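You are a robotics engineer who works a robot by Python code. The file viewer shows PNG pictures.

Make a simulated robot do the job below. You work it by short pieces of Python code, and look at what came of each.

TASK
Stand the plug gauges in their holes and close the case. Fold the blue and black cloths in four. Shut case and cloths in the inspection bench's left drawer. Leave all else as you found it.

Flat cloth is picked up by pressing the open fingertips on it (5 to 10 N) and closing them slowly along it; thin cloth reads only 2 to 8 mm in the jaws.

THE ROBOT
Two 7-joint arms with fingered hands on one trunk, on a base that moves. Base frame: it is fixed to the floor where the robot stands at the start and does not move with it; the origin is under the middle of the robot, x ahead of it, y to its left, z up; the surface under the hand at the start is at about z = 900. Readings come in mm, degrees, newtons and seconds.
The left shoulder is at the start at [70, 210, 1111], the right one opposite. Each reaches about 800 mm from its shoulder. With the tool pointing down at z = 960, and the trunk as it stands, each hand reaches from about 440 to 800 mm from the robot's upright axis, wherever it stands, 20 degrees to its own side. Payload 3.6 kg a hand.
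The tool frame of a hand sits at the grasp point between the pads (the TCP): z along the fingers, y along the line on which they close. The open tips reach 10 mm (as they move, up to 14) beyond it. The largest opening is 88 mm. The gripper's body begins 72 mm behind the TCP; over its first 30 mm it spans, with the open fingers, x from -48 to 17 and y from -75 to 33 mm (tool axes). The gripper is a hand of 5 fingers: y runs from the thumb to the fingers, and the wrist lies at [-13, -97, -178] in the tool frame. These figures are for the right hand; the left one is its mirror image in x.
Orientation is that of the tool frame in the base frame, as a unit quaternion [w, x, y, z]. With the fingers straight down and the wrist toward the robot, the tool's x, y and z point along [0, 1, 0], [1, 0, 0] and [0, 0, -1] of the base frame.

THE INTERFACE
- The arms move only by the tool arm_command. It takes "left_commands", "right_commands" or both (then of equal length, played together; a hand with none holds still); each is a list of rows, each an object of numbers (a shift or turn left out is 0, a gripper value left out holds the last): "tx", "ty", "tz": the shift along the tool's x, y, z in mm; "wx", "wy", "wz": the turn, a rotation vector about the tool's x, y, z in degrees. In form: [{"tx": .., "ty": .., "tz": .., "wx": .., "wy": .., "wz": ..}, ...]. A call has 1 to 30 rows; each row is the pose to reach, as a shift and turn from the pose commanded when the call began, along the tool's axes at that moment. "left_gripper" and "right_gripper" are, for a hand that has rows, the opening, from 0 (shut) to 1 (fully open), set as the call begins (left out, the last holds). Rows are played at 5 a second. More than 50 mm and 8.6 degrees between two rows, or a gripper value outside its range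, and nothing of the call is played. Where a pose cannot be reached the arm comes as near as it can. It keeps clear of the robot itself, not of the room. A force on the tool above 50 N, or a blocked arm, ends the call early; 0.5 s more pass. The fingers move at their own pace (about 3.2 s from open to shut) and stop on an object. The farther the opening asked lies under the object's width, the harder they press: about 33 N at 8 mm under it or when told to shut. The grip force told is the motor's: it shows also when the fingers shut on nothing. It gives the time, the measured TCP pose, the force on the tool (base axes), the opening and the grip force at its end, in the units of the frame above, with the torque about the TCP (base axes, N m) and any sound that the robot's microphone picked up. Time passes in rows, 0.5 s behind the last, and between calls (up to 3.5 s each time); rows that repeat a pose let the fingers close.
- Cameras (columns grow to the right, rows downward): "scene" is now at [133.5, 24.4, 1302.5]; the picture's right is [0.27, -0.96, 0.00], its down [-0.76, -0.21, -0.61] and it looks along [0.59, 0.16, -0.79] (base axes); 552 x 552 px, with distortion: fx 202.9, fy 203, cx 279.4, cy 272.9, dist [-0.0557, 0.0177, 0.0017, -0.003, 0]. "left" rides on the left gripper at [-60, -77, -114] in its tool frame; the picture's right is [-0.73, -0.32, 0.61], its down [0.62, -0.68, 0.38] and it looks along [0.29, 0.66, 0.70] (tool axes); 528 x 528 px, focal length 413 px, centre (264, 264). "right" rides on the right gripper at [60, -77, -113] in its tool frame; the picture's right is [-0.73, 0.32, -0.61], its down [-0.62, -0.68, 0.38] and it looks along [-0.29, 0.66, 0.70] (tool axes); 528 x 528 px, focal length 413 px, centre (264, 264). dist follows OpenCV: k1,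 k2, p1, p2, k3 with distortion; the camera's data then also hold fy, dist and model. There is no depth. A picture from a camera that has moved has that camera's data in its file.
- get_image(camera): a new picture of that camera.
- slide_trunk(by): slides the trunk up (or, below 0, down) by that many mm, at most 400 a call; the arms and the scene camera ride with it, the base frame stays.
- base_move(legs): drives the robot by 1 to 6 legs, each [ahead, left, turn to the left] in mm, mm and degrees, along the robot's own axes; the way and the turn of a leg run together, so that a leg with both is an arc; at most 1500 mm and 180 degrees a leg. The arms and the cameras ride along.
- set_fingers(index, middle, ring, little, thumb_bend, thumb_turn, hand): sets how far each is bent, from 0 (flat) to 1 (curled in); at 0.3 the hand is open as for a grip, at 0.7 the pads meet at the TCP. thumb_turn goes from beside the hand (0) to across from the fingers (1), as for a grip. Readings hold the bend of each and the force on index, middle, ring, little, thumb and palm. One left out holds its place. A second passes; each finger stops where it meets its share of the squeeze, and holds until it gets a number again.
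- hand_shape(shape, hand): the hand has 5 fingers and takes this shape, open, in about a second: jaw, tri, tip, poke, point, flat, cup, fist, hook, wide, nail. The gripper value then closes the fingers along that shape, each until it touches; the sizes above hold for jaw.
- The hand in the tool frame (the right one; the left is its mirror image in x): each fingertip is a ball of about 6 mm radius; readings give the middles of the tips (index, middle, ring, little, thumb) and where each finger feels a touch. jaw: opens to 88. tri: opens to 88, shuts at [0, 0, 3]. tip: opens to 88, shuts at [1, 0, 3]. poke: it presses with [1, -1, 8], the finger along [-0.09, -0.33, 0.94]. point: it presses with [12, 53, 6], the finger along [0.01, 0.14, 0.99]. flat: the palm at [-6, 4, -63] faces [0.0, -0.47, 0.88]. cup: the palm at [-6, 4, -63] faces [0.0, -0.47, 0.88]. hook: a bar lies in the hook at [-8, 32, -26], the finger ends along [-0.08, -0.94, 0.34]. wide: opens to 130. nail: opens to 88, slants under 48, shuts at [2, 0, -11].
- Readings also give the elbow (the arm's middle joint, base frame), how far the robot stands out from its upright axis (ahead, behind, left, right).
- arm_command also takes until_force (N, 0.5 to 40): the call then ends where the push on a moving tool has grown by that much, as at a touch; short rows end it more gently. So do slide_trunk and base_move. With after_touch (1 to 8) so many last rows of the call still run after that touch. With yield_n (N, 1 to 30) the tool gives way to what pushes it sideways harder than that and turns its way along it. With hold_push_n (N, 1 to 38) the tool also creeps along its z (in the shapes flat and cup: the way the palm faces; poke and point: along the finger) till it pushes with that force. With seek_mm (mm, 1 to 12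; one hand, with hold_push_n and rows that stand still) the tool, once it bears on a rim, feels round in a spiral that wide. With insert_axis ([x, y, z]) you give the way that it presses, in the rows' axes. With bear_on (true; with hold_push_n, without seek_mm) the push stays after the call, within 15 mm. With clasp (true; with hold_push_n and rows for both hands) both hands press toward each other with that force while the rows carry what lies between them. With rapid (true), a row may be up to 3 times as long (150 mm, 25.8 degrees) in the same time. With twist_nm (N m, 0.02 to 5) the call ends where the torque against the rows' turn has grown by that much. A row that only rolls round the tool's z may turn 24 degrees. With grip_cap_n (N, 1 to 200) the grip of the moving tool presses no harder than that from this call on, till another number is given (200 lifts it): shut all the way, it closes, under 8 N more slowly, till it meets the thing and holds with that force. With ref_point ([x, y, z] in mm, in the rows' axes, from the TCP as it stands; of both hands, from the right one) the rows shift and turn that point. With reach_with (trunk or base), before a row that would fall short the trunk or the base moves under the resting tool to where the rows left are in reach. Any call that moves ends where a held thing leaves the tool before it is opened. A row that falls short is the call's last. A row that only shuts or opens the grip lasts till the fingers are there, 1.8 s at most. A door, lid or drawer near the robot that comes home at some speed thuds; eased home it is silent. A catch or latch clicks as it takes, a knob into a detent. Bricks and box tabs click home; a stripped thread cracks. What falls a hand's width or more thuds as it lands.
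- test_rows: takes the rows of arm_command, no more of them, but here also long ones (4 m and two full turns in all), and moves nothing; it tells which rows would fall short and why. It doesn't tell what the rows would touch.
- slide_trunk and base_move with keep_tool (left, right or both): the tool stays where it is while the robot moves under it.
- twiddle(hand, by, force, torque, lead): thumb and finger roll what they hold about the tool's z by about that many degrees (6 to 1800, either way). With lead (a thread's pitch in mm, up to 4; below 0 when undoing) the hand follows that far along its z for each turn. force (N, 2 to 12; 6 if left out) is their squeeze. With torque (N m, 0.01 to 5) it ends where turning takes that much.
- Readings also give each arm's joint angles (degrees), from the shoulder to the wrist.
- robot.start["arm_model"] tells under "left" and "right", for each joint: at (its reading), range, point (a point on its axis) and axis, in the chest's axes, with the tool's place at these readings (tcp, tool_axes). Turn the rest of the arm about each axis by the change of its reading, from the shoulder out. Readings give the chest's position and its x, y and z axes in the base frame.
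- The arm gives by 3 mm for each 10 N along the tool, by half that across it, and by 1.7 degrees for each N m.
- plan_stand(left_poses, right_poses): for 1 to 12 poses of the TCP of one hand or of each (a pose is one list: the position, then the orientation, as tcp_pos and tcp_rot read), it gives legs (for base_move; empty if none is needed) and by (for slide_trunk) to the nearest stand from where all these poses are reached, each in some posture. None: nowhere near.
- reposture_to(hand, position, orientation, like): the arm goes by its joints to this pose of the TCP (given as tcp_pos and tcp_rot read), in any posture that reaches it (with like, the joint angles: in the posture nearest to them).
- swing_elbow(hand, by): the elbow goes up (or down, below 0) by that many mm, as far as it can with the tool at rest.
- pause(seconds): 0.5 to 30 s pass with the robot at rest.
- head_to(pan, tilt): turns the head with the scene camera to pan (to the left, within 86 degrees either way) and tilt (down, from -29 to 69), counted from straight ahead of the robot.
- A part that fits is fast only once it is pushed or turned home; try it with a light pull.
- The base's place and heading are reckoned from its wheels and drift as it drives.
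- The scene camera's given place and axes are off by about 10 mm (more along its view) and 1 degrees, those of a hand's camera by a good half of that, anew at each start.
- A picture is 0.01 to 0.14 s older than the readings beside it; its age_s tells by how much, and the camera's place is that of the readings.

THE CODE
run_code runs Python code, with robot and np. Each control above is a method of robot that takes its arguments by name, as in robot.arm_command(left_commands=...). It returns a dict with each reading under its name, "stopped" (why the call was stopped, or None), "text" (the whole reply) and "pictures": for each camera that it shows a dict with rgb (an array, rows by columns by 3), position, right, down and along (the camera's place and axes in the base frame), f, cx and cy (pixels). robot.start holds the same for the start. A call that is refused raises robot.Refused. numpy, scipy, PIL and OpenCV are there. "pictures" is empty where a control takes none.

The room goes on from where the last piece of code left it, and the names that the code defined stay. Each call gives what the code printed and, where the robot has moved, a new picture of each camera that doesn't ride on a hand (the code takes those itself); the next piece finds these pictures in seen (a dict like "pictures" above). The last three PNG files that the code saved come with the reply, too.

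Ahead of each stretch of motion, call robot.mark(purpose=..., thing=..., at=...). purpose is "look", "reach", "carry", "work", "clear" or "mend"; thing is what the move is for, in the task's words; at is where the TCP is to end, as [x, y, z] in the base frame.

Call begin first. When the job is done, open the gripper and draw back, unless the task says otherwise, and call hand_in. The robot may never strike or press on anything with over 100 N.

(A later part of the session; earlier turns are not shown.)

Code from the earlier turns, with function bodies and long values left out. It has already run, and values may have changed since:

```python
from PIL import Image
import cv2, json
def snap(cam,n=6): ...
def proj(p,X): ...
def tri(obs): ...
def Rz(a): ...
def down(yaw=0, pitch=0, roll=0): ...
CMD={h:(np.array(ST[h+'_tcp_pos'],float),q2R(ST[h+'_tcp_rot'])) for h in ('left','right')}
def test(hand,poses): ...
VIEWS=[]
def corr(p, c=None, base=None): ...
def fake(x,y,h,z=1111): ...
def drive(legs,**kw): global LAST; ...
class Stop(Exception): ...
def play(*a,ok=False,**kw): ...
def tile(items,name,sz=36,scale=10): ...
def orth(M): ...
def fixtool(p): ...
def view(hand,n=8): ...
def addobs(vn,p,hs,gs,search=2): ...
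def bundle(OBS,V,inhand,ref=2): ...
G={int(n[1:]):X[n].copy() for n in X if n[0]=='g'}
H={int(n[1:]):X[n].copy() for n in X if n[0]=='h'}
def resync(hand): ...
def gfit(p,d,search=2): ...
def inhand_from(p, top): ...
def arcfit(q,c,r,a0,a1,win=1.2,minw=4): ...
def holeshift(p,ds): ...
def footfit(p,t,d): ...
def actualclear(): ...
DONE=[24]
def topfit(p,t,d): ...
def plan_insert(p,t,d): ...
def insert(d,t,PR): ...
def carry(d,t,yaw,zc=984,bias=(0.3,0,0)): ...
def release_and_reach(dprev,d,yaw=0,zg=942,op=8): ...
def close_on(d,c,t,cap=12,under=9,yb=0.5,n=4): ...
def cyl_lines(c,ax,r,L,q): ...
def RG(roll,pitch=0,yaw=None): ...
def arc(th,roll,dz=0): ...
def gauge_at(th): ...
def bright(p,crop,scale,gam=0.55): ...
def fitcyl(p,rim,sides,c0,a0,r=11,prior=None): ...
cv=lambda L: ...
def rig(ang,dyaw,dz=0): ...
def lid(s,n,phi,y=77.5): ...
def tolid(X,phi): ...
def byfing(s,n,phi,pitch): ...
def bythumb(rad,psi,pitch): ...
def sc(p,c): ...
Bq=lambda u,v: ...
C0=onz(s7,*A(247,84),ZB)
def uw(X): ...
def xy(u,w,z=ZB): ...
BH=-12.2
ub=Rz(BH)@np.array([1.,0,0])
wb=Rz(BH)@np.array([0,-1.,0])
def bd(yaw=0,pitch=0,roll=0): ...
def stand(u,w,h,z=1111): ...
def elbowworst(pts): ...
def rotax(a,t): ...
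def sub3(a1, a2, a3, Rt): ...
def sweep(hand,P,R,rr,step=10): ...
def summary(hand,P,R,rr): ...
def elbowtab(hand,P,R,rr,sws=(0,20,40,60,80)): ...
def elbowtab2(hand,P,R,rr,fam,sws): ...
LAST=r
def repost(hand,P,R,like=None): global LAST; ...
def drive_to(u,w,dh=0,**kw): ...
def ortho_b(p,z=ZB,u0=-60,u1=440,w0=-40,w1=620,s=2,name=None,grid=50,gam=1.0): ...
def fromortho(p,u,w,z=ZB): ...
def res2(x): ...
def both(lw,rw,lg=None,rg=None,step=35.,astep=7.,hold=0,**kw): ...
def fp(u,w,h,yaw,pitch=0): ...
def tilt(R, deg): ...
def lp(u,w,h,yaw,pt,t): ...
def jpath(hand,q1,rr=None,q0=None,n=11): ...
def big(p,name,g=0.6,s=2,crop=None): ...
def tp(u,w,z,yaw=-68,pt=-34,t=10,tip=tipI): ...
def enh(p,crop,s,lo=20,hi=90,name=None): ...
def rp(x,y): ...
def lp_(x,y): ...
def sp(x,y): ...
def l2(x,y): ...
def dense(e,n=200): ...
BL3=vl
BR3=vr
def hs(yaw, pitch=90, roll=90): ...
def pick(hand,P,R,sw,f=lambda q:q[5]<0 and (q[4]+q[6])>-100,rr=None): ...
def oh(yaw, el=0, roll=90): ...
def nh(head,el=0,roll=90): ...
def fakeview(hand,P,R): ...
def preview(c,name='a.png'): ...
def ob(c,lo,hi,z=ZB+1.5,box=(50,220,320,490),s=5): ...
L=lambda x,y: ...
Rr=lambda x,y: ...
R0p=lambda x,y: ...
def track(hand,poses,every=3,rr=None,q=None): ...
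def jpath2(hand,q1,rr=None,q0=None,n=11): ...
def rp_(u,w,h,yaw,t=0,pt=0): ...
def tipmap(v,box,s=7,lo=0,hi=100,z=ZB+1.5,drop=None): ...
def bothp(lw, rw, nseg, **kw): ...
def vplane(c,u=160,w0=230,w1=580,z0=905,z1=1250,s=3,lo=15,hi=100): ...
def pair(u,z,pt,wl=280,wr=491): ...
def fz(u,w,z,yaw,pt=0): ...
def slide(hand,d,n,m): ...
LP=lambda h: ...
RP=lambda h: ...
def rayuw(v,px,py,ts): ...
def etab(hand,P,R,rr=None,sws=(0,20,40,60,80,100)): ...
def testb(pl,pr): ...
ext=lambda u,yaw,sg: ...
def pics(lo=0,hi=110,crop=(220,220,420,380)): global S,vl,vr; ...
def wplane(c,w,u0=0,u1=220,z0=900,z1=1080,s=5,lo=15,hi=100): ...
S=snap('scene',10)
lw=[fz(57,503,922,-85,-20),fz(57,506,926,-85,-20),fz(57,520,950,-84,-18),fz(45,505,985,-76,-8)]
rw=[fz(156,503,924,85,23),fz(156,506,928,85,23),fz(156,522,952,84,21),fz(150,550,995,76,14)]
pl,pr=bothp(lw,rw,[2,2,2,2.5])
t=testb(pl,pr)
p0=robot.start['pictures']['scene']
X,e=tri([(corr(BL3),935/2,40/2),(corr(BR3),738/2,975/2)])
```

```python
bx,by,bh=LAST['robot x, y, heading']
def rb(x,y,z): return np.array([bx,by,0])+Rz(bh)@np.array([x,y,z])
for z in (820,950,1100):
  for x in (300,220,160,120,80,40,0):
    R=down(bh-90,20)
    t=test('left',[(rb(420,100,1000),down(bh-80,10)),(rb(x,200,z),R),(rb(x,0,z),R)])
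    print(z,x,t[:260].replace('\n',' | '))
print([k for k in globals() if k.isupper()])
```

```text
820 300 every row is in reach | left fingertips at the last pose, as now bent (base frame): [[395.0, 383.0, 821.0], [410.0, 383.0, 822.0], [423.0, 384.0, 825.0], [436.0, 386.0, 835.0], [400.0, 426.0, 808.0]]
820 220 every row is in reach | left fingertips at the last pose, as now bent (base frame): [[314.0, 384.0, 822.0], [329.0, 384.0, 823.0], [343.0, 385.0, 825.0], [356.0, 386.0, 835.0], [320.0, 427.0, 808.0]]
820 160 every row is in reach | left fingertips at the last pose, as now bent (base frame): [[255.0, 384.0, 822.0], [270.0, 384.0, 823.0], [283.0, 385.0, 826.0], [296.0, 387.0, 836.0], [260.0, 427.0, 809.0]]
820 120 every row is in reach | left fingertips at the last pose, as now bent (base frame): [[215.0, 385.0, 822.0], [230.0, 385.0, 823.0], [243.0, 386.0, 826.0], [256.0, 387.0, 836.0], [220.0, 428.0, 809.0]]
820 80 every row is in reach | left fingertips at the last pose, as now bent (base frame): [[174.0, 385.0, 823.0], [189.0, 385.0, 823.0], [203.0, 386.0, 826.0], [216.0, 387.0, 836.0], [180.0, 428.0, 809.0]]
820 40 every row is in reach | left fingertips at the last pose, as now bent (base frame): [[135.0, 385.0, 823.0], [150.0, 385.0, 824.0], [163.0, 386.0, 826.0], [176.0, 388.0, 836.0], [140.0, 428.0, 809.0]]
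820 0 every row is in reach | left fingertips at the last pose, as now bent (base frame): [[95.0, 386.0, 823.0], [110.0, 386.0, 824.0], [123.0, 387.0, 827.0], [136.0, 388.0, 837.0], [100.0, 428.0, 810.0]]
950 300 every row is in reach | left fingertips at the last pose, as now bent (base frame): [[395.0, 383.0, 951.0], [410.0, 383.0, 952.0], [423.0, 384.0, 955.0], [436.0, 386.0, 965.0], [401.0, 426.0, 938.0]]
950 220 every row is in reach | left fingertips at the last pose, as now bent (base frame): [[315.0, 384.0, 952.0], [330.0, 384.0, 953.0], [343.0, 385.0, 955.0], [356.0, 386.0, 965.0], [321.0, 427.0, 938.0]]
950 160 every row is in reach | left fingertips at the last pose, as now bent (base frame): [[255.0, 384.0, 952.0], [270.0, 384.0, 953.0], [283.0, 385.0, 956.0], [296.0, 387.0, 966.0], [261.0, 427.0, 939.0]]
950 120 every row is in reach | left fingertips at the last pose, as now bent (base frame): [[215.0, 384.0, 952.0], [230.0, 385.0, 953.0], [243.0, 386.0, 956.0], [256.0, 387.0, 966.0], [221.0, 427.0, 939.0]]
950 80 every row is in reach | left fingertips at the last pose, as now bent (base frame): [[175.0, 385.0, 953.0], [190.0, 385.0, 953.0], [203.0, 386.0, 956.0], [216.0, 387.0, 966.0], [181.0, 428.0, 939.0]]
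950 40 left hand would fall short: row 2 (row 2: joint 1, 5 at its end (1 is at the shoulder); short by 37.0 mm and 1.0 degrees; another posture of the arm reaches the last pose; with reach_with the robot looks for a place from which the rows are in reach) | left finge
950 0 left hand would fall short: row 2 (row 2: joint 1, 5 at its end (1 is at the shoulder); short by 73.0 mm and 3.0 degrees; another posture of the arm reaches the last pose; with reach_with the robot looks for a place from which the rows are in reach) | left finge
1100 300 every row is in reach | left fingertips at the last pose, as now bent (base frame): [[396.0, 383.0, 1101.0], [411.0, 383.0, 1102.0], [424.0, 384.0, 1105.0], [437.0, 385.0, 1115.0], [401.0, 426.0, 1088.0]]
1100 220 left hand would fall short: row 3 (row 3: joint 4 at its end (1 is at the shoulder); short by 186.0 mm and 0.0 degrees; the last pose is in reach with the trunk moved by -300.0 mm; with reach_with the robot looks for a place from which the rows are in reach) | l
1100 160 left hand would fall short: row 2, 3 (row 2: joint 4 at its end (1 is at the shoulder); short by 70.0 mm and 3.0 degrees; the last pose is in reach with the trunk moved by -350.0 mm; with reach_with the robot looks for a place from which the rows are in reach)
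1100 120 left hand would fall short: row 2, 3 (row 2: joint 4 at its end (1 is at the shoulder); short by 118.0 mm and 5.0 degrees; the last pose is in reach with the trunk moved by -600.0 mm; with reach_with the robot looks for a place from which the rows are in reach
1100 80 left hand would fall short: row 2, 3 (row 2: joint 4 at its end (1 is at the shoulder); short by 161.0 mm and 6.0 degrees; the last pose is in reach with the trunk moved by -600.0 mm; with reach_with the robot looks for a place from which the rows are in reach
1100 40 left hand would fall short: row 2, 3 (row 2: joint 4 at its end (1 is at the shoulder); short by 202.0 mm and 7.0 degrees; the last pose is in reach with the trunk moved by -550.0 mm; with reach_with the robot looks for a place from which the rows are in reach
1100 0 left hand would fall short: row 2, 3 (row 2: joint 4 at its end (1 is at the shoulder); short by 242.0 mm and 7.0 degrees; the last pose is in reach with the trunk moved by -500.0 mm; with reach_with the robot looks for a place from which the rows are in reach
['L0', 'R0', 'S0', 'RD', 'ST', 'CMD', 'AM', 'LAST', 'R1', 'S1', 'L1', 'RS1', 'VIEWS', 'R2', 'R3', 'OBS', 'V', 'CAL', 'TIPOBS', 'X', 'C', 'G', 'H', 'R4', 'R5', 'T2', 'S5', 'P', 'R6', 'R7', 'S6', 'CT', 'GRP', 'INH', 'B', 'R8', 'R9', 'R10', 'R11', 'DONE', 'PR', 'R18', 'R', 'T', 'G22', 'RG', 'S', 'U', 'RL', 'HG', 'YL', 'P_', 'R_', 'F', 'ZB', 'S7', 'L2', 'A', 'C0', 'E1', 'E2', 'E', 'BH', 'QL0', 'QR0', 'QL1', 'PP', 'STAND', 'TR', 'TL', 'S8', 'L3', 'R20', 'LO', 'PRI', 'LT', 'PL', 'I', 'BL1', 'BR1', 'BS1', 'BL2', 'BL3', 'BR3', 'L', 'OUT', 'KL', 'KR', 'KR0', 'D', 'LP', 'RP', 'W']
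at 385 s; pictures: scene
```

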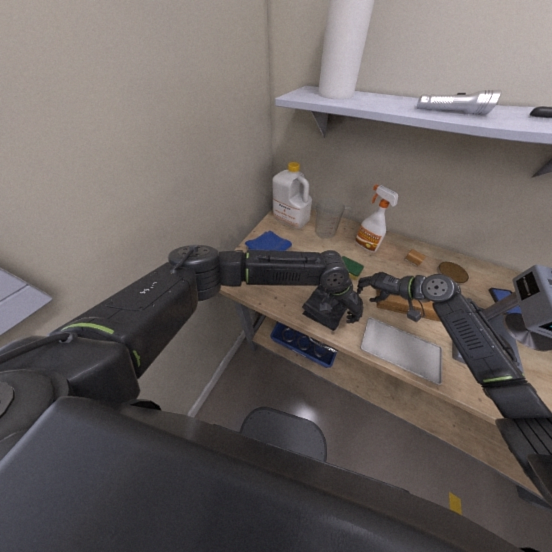

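```python
for z in (820,740):
  for x in (-30,-60,-100,-150,-200):
    R=down(bh-90,20)
    t=test('left',[(rb(420,100,1000),down(bh-80,10)),(rb(200,250,z),R),(rb(x,250,z),R),(rb(x,0,z),R)])
    print(z,x,t.split('\n')[0][:300])
for z in (1000,1050,1100,1150,1200):
  for x in (200,150,100):
    R=down(bh-90,90)
    t=test('left',[(rb(420,100,1000),down(bh-80,50)),(rb(300,-20,z),R),(rb(x,-20,z),R)])
    print('side',z,x,t.split('\n')[0][:200])
print(H); print(G if not isinstance(G,np.ndarray) else G.shape); print(DONE)
```

```text
820 -30 every row is in reach
820 -60 left hand would fall short: row 4 (row 4: the arm would meet the robot's body; short by 154.0 mm and 0.0 degrees; no clear posture reaches the last pose from here; it does with the base -100.0 mm ahead and 0.0 to the left; with reach_with the robot looks for a place from which the rows are in reach)
820 -100 left hand would fall short: row 4 (row 4: the arm would meet the robot's body; short by 154.0 mm and 0.0 degrees; no clear posture reaches the last pose from here; it does with the base -100.0 mm ahead and 0.0 to the left; with reach_with the robot looks for a place from which the rows are in reach)
820 -150 left hand would fall short: row 3, 4 (row 3: joint 1, 7 at its end (1 is at the shoulder); short by 26.0 mm and 0.0 degrees; no clear posture reaches the last pose from here; it does with the base 100.0 mm ahead and 0.0 to the left; with reach_with the robot looks for a place from which the rows are
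820 -200 left hand would fall short: row 3, 4 (row 3: joint 1, 7 at its end (1 is at the shoulder); short by 78.0 mm and 0.0 degrees; no clear posture reaches the last pose from here; it does with the base 100.0 mm ahead and 0.0 to the left; it does with the tool turned by [0.0, -28.0, 10.0] degrees about th
740 -30 left hand would fall short: row 4 (row 4: the arm would meet the robot's body; short by 68.0 mm and 0.0 degrees; no clear posture reaches the last pose from here; it does with the base -71.0 mm ahead and 71.0 to the left; it does with the tool turned by [-11.0, 10.0, -4.0] degrees about the base axe
740 -60 left hand would fall short: row 4 (row 4: the arm would meet the robot's body; short by 154.0 mm and 0.0 degrees; no clear posture reaches the last pose from here; it does with the base -100.0 mm ahead and 0.0 to the left; with reach_with the robot looks for a place from which the rows are in reach)
740 -100 left hand would fall short: row 4 (row 4: the arm would meet the robot's body; short by 154.0 mm and 0.0 degrees; no clear posture reaches the last pose from here; it does with the base -71.0 mm ahead and -71.0 to the left; with reach_with the robot looks for a place from which the rows are in reach
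740 -150 left hand would fall short: row 3, 4 (row 3: joint 7 at its end (1 is at the shoulder); short by 8.0 mm and 0.0 degrees; no clear posture reaches the last pose from here; it does with the base 71.0 mm ahead and -71.0 to the left; with reach_with the robot looks for a place from which the rows are in
740 -200 left hand would fall short: row 3, 4 (row 3: joint 6, 7 at its end (1 is at the shoulder); short by 57.0 mm and 0.0 degrees; no clear posture reaches the last pose from here; it does with the base 100.0 mm ahead and 0.0 to the left and the trunk moved by -150.0; with reach_with the robot looks for a
side 1000 200 every row is in reach
side 1000 150 every row is in reach
side 1000 100 every row is in reach
side 1050 200 every row is in reach
side 1050 150 every row is in reach
side 1050 100 every row is in reach
side 1100 200 every row is in reach
side 1100 150 every row is in reach
side 1100 100 every row is in reach
side 1150 200 every row is in reach
side 1150 150 every row is in reach
side 1150 100 left hand would fall short: row 3 (row 3: the arm would meet the robot's body; short by 33.0 mm and 0.0 degrees; the last pose is in reach with the trunk moved by -600.0 mm; with reach_with the robot 
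side 1200 200 every row is in reach
side 1200 150 left hand would fall short: row 3 (row 3: the arm would meet the robot's body; short by 4.0 mm and 0.0 degrees; the last pose is in reach with the trunk moved by -500.0 mm; with reach_with the robot l
side 1200 100 left hand would fall short: row 3 (row 3: the arm would meet the robot's body; short by 54.0 mm and 0.0 degrees; the last pose is in reach with the trunk moved by -550.0 mm; with reach_with the robot 
{12: array([694.4, 162.2, 930.9]), 14: array([694.1, 122.1, 930.9]), 16: array([693.8,  80.1, 930.9]), 18: array([693.5,  36.1, 930.9]), 22: array([739.4, 153.8, 930.9]), 24: array([738.9, 101.8, 930.9]), 26: array([738.5,  48.8, 930.9]), 28: array([738.1,  -6.2, 930.9]), 20: array([693.1,  -9.9, 930.9])}
{12: array([584.8, 199.9, 948.2]), 14: array([534.9, 201. , 948.2]), 16: array([534.1, 165.3, 948.2]), 18: array([492.6,  24.6, 948.2]), 20: array([573.1,  73. , 948.2]), 22: array([544.5, 109.7, 948.2]), 24: array([585.1, 150.9, 948.2]), 26: array([532.9, 122.9, 948.2]), 28: array([512.4,  81.8, 948.2])}
[24, 26, 28, 20, 18, 16, 14, 12, 22]
at 385 s; pictures: scene
```

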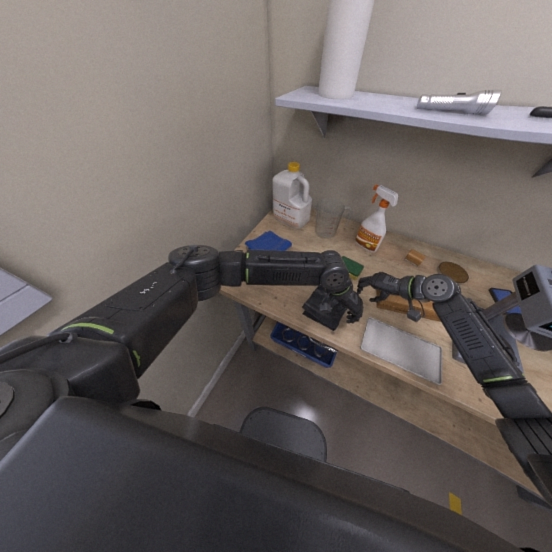

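```python
def etab2(hand,P,R,rr,sws=(0,20,40,60,80,100)):
    o=sweep(hand,P,R,rr); s=''
    for sw in sws:
        v=[x for x in o if x[0]==sw]
        if v:
            n=[x for x in v if x[1][5]<0]; b=max(n or v,key=lambda x:x[2]); s+=f" {sw}:{'n' if n else 'p'}{b[2]:3.0f}"
        else: s+='   -    '
    return s
for cz in (1160,1200,1240):
    print('chest',cz)
    rr=stand(-600,480,0,cz)
    for pt in (60,75,90):
        for u in (22,-130,-290): print(' pull L',pt,u,etab2('left',xy(u,490,799),bd(0,pt),rr))
    rr=stand(-465,480,0,cz)
    for nm,h,(P,R) in (('case','right',(xy(255,730,914),bd(30,0))),('case up','right',(xy(230,730,1000),bd(30,5))),('case in','right',(xy(-130,740,770),bd(18,0))),('case over','right',(xy(-130,740,960),bd(18,0))),
        ('blackL','left',fz(55,485,912,-85,0)),('blackR','right',fz(150,495,912,85,0)),('blackL up','left',fz(-170,450,1030,-85,0)),('blackR up','right',fz(-75,450,1030,85,0)),('blackL in','left',fz(-170,520,770,-85,-20)),('blackR in','right',fz(-75,520,770,85,20)),
        ('blue','left',fz(222,152,915,10,0)),('blue up','left',fz(150,200,1100,10,20)),('blue in','left',fz(-170,250,775,10,0))):
        print(' ',nm.ljust(10),etab2(h,P,R,rr))
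```

```text
chest 1160
 pull L 60 22  0:n 14 20:n 22 40:n 25 60:n 15 80:n  6   -    
 pull L 60 -130  0:n 27 20:n 18 40:n  4   -       -       -    
 pull L 60 -290    -       -       -       -       -       -    
 pull L 75 22  0:n 11 20:n 16 40:n 15 60:n  7 80:n  0   -    
 pull L 75 -130  0:n 23 20:n 12   -       -       -       -    
 pull L 75 -290    -       -       -       -       -       -    
 pull L 90 22    -       -       -       -       -       -    
 pull L 90 -130  0:n  6   -       -       -       -       -    
 pull L 90 -290    -       -       -       -       -       -    
  case        0:n  6 20:n 10 40:n 15 60:n 21 80:n 28 100:n 35
  case up       -       -     40:n  6 60:n 16 80:n 26 100:n 37
  case in       -     20:n  4 40:n 11 60:n 11 80:n 11 100:n 11
  case over     -       -       -       -       -       -    
  blackL        -       -       -     60:n  8 80:n 23 100:n 36
  blackR        -       -       -     60:n  7 80:n 16 100:n 24
  blackL up     -       -       -       -     80:n  1 100:n  1
  blackR up     -       -       -       -     80:n 15 100:n 25
  blackL in     -       -       -     60:n  1 80:n 14 100:n 29
  blackR in     -     20:n  3 40:n 19 60:n 35 80:n 38 100:n 37
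  blue        0:n  1 20:n  3 40:n  7 60:n 14 80:n 22 100:n 32
  blue up       -       -       -       -     80:n  8 100:n 20
  blue in       -       -       -       -       -       -    
chest 1200
 pull L 60 22  0:n 12 20:n 18 40:n 23 60:n 16 80:n  9 100:n  3
 pull L 60 -130  0:n 26 20:n 18 40:n  4   -       -       -    
 pull L 60 -290    -       -       -       -       -       -    
 pull L 75 22    -       -       -       -       -       -    
 pull L 75 -130  0:n 17 20:n  8   -       -       -       -    
 pull L 75 -290    -       -       -       -       -       -    
 pull L 90 22    -       -       -       -       -       -    
 pull L 90 -130    -       -       -       -       -       -    
 pull L 90 -290    -       -       -       -       -       -    
  case        0:n 12 20:n 16 40:n 20 60:n 26 80:n 32 100:n 32
  case up       -     20:n  2 40:n 10 60:n 20 80:n 30 100:n 40
  case in     0:n  3 20:n 12 40:n 17 60:n 17 80:n 17 100:n 17
  case over     -       -       -       -       -       -    
  blackL        -       -       -     60:n 12 80:n 26 100:n 39
  blackR        -       -     40:n  2 60:n 10 80:n 19 100:n 26
  blackL up     -       -       -       -     80:n  0 100:n  0
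  blackR up     -       -       -     60:n  1 80:n 18 100:n 25
  blackL in     -       -       -     60:n  7 80:n 19 100:n 25
  blackR in     -     20:n  7 40:n 22 60:n 37 80:n 45 100:n 26
  blue        0:n  7 20:n  8 40:n 12 60:n 18 80:n 26 100:n 36
  blue up       -       -       -     60:n  0 80:n 10 100:n 21
  blue in     0:n  7 20:n  7 40:n  7 60:n  7 80:n  7 100:n  6
chest 1240
 pull L 60 22  0:n  8 20:n 11 40:n 14 60:n 15 80:n 14 100:n 11
 pull L 60 -130  0:n 24 20:n 16 40:n  4   -       -       -    
 pull L 60 -290    -       -       -       -       -       -    
 pull L 75 22    -       -       -       -       -       -    
 pull L 75 -130  0:n 10 20:n  3   -       -       -       -    
 pull L 75 -290    -       -       -       -       -       -    
 pull L 90 22    -       -       -       -       -       -    
 pull L 90 -130    -       -       -       -       -       -    
 pull L 90 -290    -       -       -       -       -       -    
  case        0:n 20 20:n 20 40:n 20 60:n 20 80:n 20 100:n 20
  case up     0:n  1 20:n  6 40:n 14 60:n 23 80:n 33 100:n 43
  case in     0:n 10 20:n 19 40:n 25 60:n 25 80:n 25 100:n 25
  case over     -       -       -       -       -       -    
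  blackL        -       -     40:n  3 60:n 16 80:n 29 100:n 42
  blackR        -       -     40:n  6 60:n 13 80:n 21 100:n 28
  blackL up     -       -       -     60:n  1 80:n  1 100:n  1
  blackR up     -       -       -     60:n  4 80:n 21 100:n 25
  blackL in     -       -     40:n  3 60:n 12 80:n 23 100:n 23
  blackR in     -     20:n 10 40:n 24 60:n 39 80:n 52 100:n 14
  blue        0:n 13 20:n 14 40:n 18 60:n 23 80:n 31 100:n 39
  blue up       -       -       -     60:n  4 80:n 12 100:n 22
  blue in     0:n 15 20:n 15 40:n 15 60:n 15 80:n 13 100:n  9
at 385 s; pictures: none, as the robot has not moved
```

```python
def best(hand,P,R,rr,swmax=100):
    o=[x for x in sweep(hand,P,R,rr,20) if x[1][5]<0 or abs(x[1][5])<60]
    o=[x for x in o if -10<=x[0]<=swmax]
    return max([x[2] for x in o]) if o else -1
print('pull')
for hand,ws in (('left',(480,560,640)),('right',(480,400,330))):
  for bw in ws:
    for bu in (-620,-680,-740):
      for cz in (1080,1160):
        rr=stand(bu,bw,0,cz); s=''
        for pt in (55,70):
            s+=f' p{pt}:'+str([int(best(hand,xy(u,485,799),bd(0,pt),rr,60)) for u in (22,-130,-220,-290)])
        print(hand,bw,bu,cz,s)
```

```text
pull
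left 480 -620 1080  p55:[28, 28, 24, 15] p70:[26, 29, 30, 15]
left 480 -620 1160  p55:[24, 30, 30, 14] p70:[19, 24, 23, 9]
left 480 -680 1080  p55:[28, 25, 24, 24] p70:[23, 25, 25, 28]
left 480 -680 1160  p55:[19, 25, 25, 28] p70:[-1, 23, 22, 21]
left 480 -740 1080  p55:[16, 28, 28, 23] p70:[-1, 28, 28, 24]
left 480 -740 1160  p55:[-1, 27, 27, 24] p70:[-1, 23, 25, 23]
left 560 -620 1080  p55:[36, 26, 15, 11] p70:[34, 36, 26, 21]
left 560 -620 1160  p55:[33, 35, 31, 23] p70:[29, 34, 33, 15]
left 560 -680 1080  p55:[36, 31, 22, 14] p70:[31, 32, 32, 25]
left 560 -680 1160  p55:[32, 34, 37, 31] p70:[22, 28, 31, 31]
left 560 -740 1080  p55:[30, 37, 30, 21] p70:[22, 37, 33, 31]
left 560 -740 1160  p55:[-1, 36, 32, 36] p70:[-1, 31, 31, 29]
left 640 -620 1080  p55:[41, 21, 10, 5] p70:[40, 32, 21, 17]
left 640 -620 1160  p55:[41, 37, 27, 23] p70:[35, 34, 37, 26]
left 640 -680 1080  p55:[45, 31, 17, 9] p70:[38, 41, 28, 20]
left 640 -680 1160  p55:[41, 44, 33, 26] p70:[30, 38, 34, 35]
left 640 -740 1080  p55:[39, 43, 26, 16] p70:[33, 42, 36, 26]
left 640 -740 1160  p55:[22, 41, 41, 32] p70:[-1, 38, 36, 35]
right 480 -620 1080  p55:[29, 29, 23, 16] p70:[27, 31, 32, 15]
right 480 -620 1160  p55:[26, 31, 32, 15] p70:[21, 25, 24, 9]
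right 480 -680 1080  p55:[30, 27, 25, 22] p70:[25, 26, 27, 30]
right 480 -680 1160  p55:[22, 26, 27, 30] p70:[-1, 24, 23, 23]
right 480 -740 1080  p55:[19, 29, 29, 24] p70:[-1, 29, 29, 25]
right 480 -740 1160  p55:[-1, 29, 29, 25] p70:[-1, 24, 27, 24]
right 400 -620 1080  p55:[37, 25, 14, 9] p70:[35, 35, 25, 20]
right 400 -620 1160  p55:[34, 36, 30, 25] p70:[30, 34, 33, 17]
right 400 -680 1080  p55:[37, 33, 21, 13] p70:[32, 34, 31, 24]
right 400 -680 1160  p55:[34, 36, 36, 30] p70:[25, 29, 33, 33]
right 400 -740 1080  p55:[32, 39, 29, 19] p70:[25, 38, 33, 30]
right 400 -740 1160  p55:[-1, 37, 33, 35] p70:[-1, 32, 31, 31]
right 330 -620 1080  p55:[42, 21, 10, 5] p70:[40, 31, 21, 16]
right 330 -620 1160  p55:[41, 37, 27, 23] p70:[36, 35, 37, 26]
right 330 -680 1080  p55:[45, 31, 17, 9] p70:[39, 41, 27, 20]
right 330 -680 1160  p55:[41, 44, 33, 26] p70:[31, 38, 34, 36]
right 330 -740 1080  p55:[40, 43, 26, 16] p70:[34, 42, 36, 26]
right 330 -740 1160  p55:[23, 41, 41, 32] p70:[-1, 38, 37, 35]
at 385 s; pictures: none, as the robot has not moved
```

```python
KP=(('case','right',(xy(255,730,914),bd(30,0))),('case up','right',(xy(230,730,975),bd(30,0))),('case over','right',(xy(-110,740,945),bd(18,0))),('case in','right',(xy(-110,740,770),bd(18,0))),
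        ('blkL','left',fz(55,485,912,-85,0)),('blkR','right',fz(150,495,912,85,0)),('blkL up','left',fz(-165,450,1000,-85,0)),('blkR up','right',fz(-70,450,1000,85,0)),('blkL in','left',fz(-165,520,770,-85,-20)),('blkR in','right',fz(-70,520,770,85,20)),
        ('blue','left',fz(222,152,915,10,0)),('blue up','left',fz(150,200,1090,10,20)),('blue over','left',fz(-80,250,1020,0,20)),('blue in','left',fz(-170,250,775,0,0)))
print([k[0] for k in KP])
for bu in (-400,-430,-460,-490):
    for cz in (1240,1280,1320,1360):
        rr=stand(bu,480,0,cz); print(bu,cz,[int(best(h,P,R,rr,90)) for _,h,(P,R) in KP])
```

```text
['case', 'case up', 'case over', 'case in', 'blkL', 'blkR', 'blkL up', 'blkR up', 'blkL in', 'blkR in', 'blue', 'blue up', 'blue over', 'blue in']
-400 1240 [40, 35, -1, 20, 38, 32, -1, 13, 23, 41, 29, 12, -1, 11]
-400 1280 [44, 39, -1, 28, 41, 34, -1, 15, 21, 50, 33, 14, -1, 19]
-400 1320 [47, 42, 2, 37, 45, 37, -1, 19, 27, 52, 38, 16, -1, 29]
-400 1360 [38, 46, 9, 46, 46, 38, 3, 23, 33, 53, 42, 18, -1, 38]
-430 1240 [40, 35, -1, 23, 37, 29, -1, 19, 27, 46, 31, 14, -1, 12]
-430 1280 [41, 39, 0, 31, 40, 31, -1, 21, 24, 53, 36, 16, -1, 21]
-430 1320 [30, 42, 6, 40, 43, 33, 3, 24, 28, 53, 40, 18, -1, 30]
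-430 1360 [-1, 45, 12, 50, 45, 31, 8, 28, 33, 52, 46, 21, 0, 39]
-460 1240 [27, 34, 0, 26, 35, 25, 1, 25, 29, 52, 34, 17, -1, 15]
-460 1280 [-1, 38, 4, 34, 38, 26, 4, 27, 28, 54, 38, 19, -1, 23]
-460 1320 [-1, 41, 10, 43, 41, 24, 8, 30, 28, 54, 44, 21, -1, 32]
-460 1360 [-1, 33, 16, 53, 41, -1, 13, 34, 33, 49, 33, 24, 3, 41]
-490 1240 [-1, 32, 5, 30, 33, 17, 7, 32, 30, 54, 37, 20, -1, 17]
-490 1280 [-1, 27, 9, 38, 36, -1, 10, 34, 31, 53, 36, 22, -1, 26]
-490 1320 [-1, -1, 14, 47, 38, -1, 13, 37, 29, 50, 20, 24, 1, 35]
-490 1360 [-1, -1, 20, 57, 36, -1, 18, 41, 32, 44, -1, 27, 7, 44]
at 385 s; pictures: none, as the robot has not moved
```

```python
def floormap(p,box=(-1600,200,-200,2200),s=0.4):
    u0,u1,w0,w1=box; us=u1-(np.arange(int((u1-u0)*s))+.5)/s; ws=w0+(np.arange(int((w1-w0)*s))+.5)/s
    U,W_=np.meshgrid(us,ws,indexing='ij'); Pw=C0[None,:]+U.reshape(-1,1)*ub+W_.reshape(-1,1)*wb; Pw[:,2]=0
    c=corr(p); d=(Pw-c['position'])@np.asarray(c['along']); nn=np.linalg.norm(Pw-c['position'],axis=1)
    uv=proj(c,Pw)-0.5; uv[d<0.35*nn]=-10
    return cv2.remap(np.asarray(c['rgb']),uv[:,0].reshape(U.shape).astype(np.float32),uv[:,1].reshape(U.shape).astype(np.float32),cv2.INTER_LINEAR)
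cands=[(i,uw(v['position']),np.asarray(v['along'])@ub) for i,v in enumerate(VIEWS)]
cands=sorted(cands,key=lambda x:x[2])[:6]; print(cands)
ims=[floormap(VIEWS[i]) for i,_,_ in cands[:3]]+[floormap(S)]
Wd=np.vstack([np.hstack(ims[:2]),np.hstack(ims[2:])]); Image.fromarray((255*(Wd/255.)**0.6).astype(np.uint8)).save('f.png')
big(VIEWS[cands[0][0]],'a.png',0.5,1.5); big(VIEWS[cands[1][0]],'b.png',0.5,1.5)
```

```text
[(166, array([  -3.7,  473.4, 1054.9]), np.float64(0.31684311218397876)), (159, array([  92.8,  493.8, 1039.2]), np.float64(0.34192319666721704)), (158, array([  -8.3,  339.9, 1040.1]), np.float64(0.3435320403918171)), (161, array([  90.1,  493. , 1023.1]), np.float64(0.34630578851099425)), (160, array([  -8.8,  343. , 1025.4]), np.float64(0.34678925801524546)), (164, array([  -7.9,  311.6, 1170.2]), np.float64(0.3468923524038093))]
at 385 s; pictures: f.png, a.png, b.png
```

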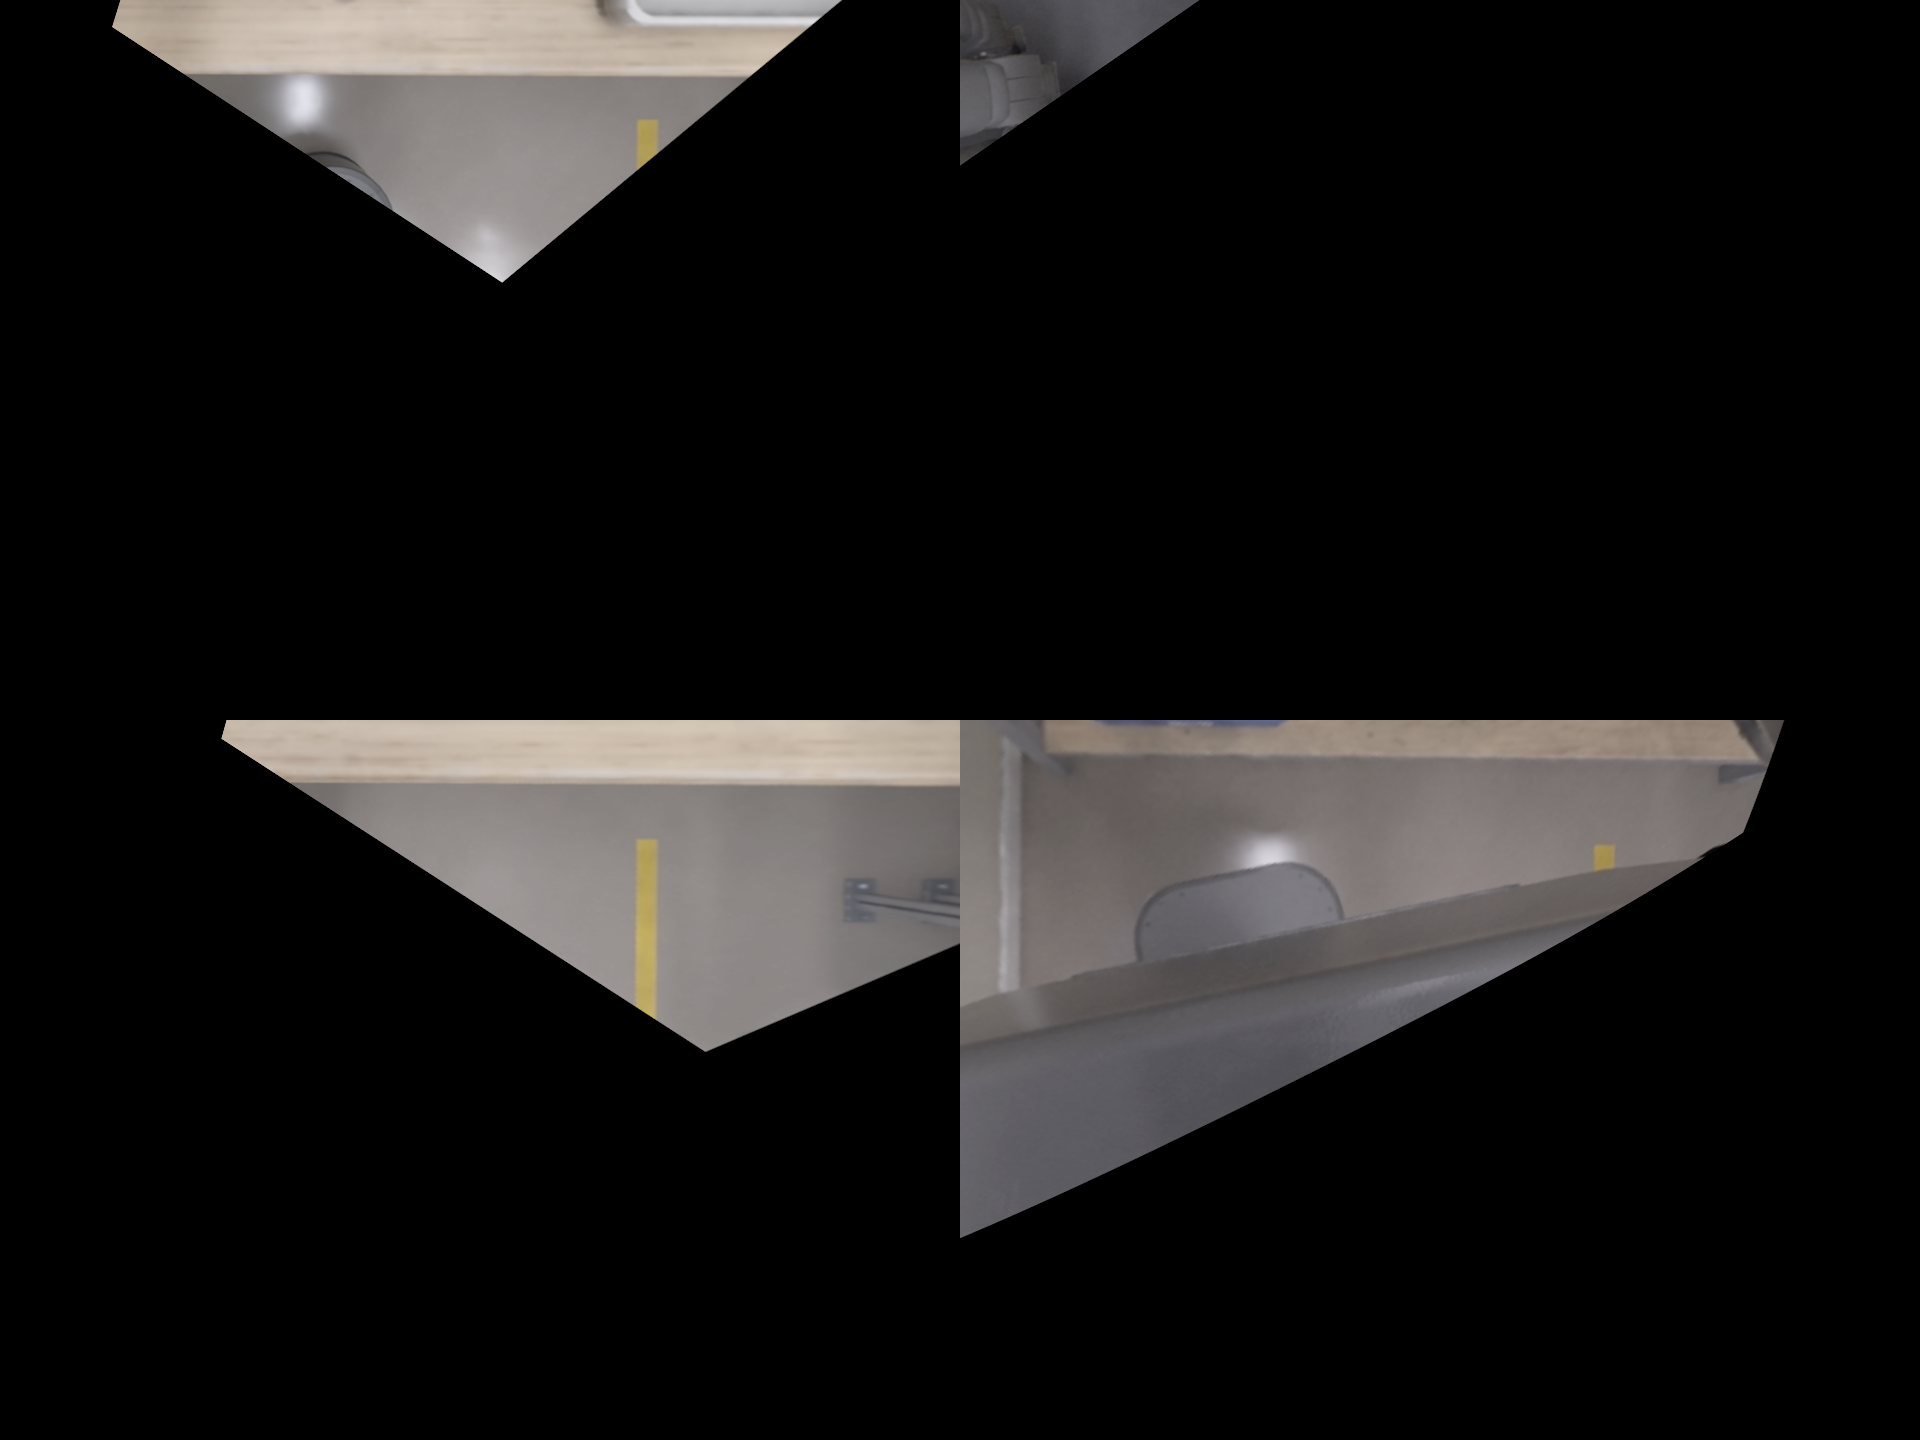

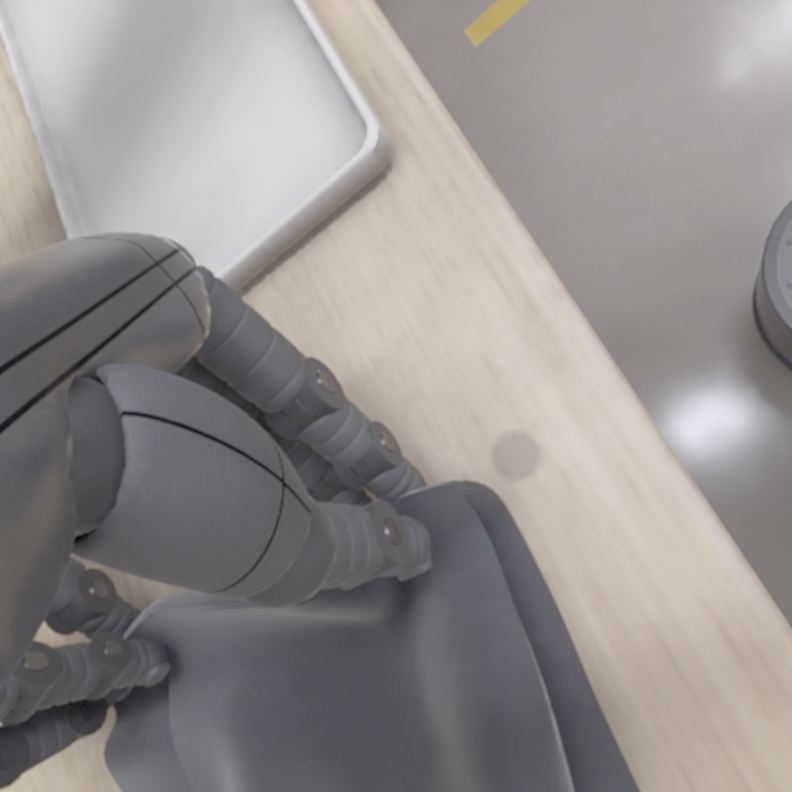

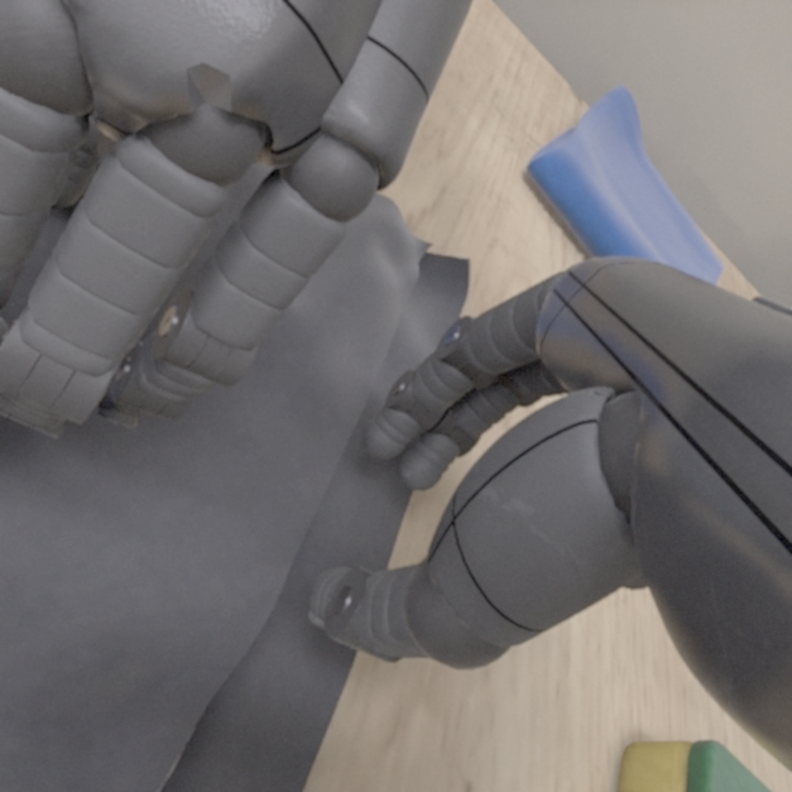

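```python
robot.mark(purpose='reach',thing="bench's left drawer",at=xy(-60,488,799).tolist())
r=drive_to(-690,545,BH-LAST['robot x, y, heading'][2])
print(uw(CMD['left'][0]),uw(CMD['right'][0]),uw(r['left_elbow']),uw(r['right_elbow']))
S=snap('scene',8); big(S,'s.png',0.55,2)
```

```text
t 390.7 stopped: stopped in leg 1: the robot was blocked (the scanner: something stands in the base's way); the commanded pose is now the measured one
  left P [352.1 296.7 984.4] z [0.006, 0.144, -0.99] y [-0.106, -0.984, -0.143] F [-0.2, -0.9, 0.0] gap 32.1 grip 0.0 ff [0.1, 0.1, 0.0, 0.0, 0.0, 0.1]
  right P [434.4 215.9 993.9] z [0.133, 0.202, -0.97] y [0.546, 0.802, 0.242] F [0.2, 0.0, 0.3] gap 32.5 grip 0.2 ff [0.0, 0.0, 0.1, 0.0, 0.0, 0.0]
  extra {'stops so far': 1, 'stopped in leg 1': "the robot was blocked (the scanner: something stands in the base's way); the commanded pose is now the measured one"}
  base [-82.1, 445.8, -8.4] [-78.1, 439.7, 1356.3] [590.0, 270.0, 320.0, 450.0]
[-145.1  572.4  984.4] [-47.6 634.  993.9] [-275.7  243.3 1220. ] [-358.4  883.2 1142. ]
at 391 s; pictures: scene, s.png
```

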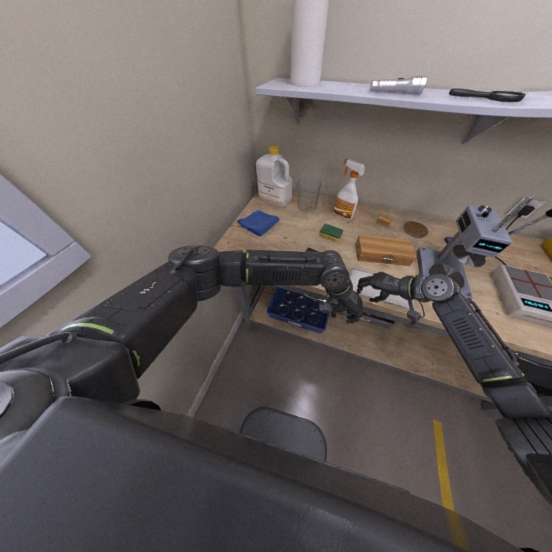

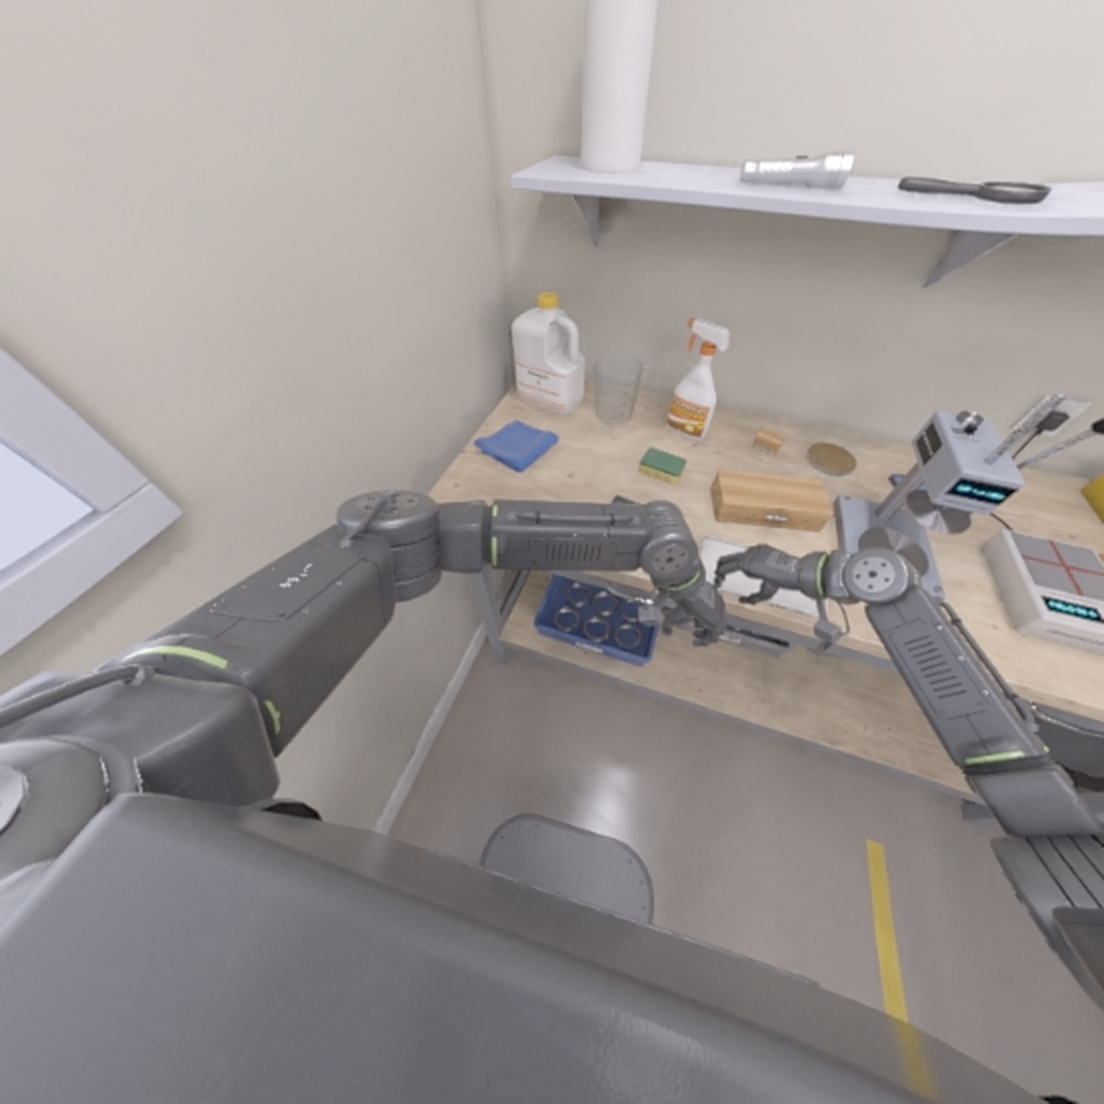

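```python
bx,by,bh=LAST['robot x, y, heading']; print(uw(np.array([bx,by,0])),bh-BH)
def best2(hand,P,R,rr,swmin=-30,swmax=70):
    o=[x for x in sweep(hand,P,R,rr,10) if (x[1][5]<0 or abs(x[1][5])<60) and swmin<=x[0]<=swmax]
    if not o: return '   -   '
    b=max(o,key=lambda x:x[2]); return f"{b[2]:3.0f}@{b[0]:3d}"
for hand,sg in (('left',-1),('right',1)):
  for cz in (1060,1110,1160,1200):
    rr=fake(bx,by,bh,cz)
    for yaw in (0,15,25):
      for pt in (50,65):
        print(hand,cz,yaw,pt,' | '.join(best2(hand,xy(u,485-sg*-10,799),bd(sg*yaw,pt),rr) for u in (22,-130,-220,-290)))
```

```text
[-601.   518.4    0. ] 3.799999999999999
left 1060 0 50  32@ 30 |  23@  0 |  13@-30 |   8@-30
left 1060 0 65  32@ 30 |  32@ 10 |  22@-30 |  18@-30
left 1060 15 50  44@ 50 |  20@-10 |   9@-30 |   3@-30
left 1060 15 65  44@ 50 |  29@  0 |  18@-30 |  13@-30
left 1060 25 50  51@ 60 |  21@  0 |   8@-30 |   1@-30
left 1060 25 65  49@ 60 |  29@ 10 |  17@-20 |  11@-30
left 1110 0 50  31@ 30 |  32@ 10 |  21@-30 |  17@-30
left 1110 0 65  30@ 40 |  35@ 10 |  32@-10 |  28@-30
left 1110 15 50  44@ 50 |  29@  0 |  18@-30 |  13@-30
left 1110 15 65  41@ 50 |  38@ 20 |  28@-20 |  23@-30
left 1110 25 50  51@ 70 |  29@ 10 |  17@-20 |  11@-30
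left 1110 25 65  46@ 60 |  38@ 20 |  27@-10 |  22@-30
left 1160 0 50  33@ 40 |  35@ 10 |  31@-10 |  27@-30
left 1160 0 65  28@ 40 |  33@ 10 |  31@-10 |  27@-30
left 1160 15 50  43@ 60 |  38@ 20 |  28@-10 |  23@-30
left 1160 15 65  37@ 50 |  41@ 20 |  39@  0 |  35@-20
left 1160 25 50  47@ 70 |  38@ 20 |  27@-10 |  22@-30
left 1160 25 65  40@ 60 |  47@ 40 |  39@ 10 |  34@-10
left 1200 0 50  31@ 50 |  34@ 10 |  35@-10 |  35@-30
left 1200 0 65  24@ 40 |  29@ 10 |  29@-20 |  23@-30
left 1200 15 50  40@ 70 |  46@ 30 |  37@  0 |  32@-20
left 1200 15 65  31@ 50 |  38@ 20 |  39@  0 |  36@-20
left 1200 25 50  43@ 70 |  47@ 40 |  36@  0 |  31@-10
left 1200 25 65  34@ 60 |  43@ 30 |  44@ 20 |  40@  0
right 1060 0 50  27@ 20 |  26@  0 |  18@-30 |  15@-30
right 1060 0 65  28@ 30 |  28@  0 |  26@-20 |  24@-30
right 1060 15 50  39@ 40 |  21@-10 |  12@-30 |   8@-30
right 1060 15 65  41@ 40 |  29@  0 |  21@-30 |  17@-30
right 1060 25 50  48@ 50 |  20@-10 |   9@-30 |   5@-30
right 1060 25 65  47@ 50 |  28@  0 |  18@-30 |  14@-30
right 1110 0 50  28@ 30 |  28@  0 |  26@-20 |  23@-30
right 1110 0 65  28@ 30 |  28@  0 |  28@-20 |  21@-30
right 1110 15 50  40@ 40 |  30@  0 |  20@-30 |  17@-30
right 1110 15 65  38@ 40 |  39@ 20 |  30@-10 |  27@-30
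right 1110 25 50  48@ 60 |  28@  0 |  18@-30 |  14@-30
right 1110 25 65  44@ 50 |  38@ 20 |  28@-10 |  25@-30
right 1160 0 50  29@ 30 |  28@  0 |  28@-20 |  23@-30
right 1160 0 65  26@ 30 |  27@  0 |  26@-20 |  17@-30
right 1160 15 50  41@ 50 |  39@ 20 |  30@-10 |  27@-30
right 1160 15 65  34@ 40 |  36@ 20 |  36@-10 |  35@-30
right 1160 25 50  46@ 60 |  38@ 20 |  28@-10 |  24@-30
right 1160 25 65  40@ 50 |  44@ 30 |  40@  0 |  36@-20
right 1200 0 50  27@ 40 |  27@  0 |  27@-20 |  22@-30
right 1200 0 65  21@ 30 |  25@  0 |  22@-20 |  13@-30
right 1200 15 50  38@ 50 |  40@ 20 |  39@  0 |  36@-30
right 1200 15 65  30@ 50 |  33@ 10 |  34@-10 |  30@-30
right 1200 25 50  44@ 70 |  46@ 30 |  37@  0 |  33@-20
right 1200 25 65  35@ 50 |  40@ 30 |  39@  0 |  37@-20
at 391 s; pictures: none, as the robot has not moved
```

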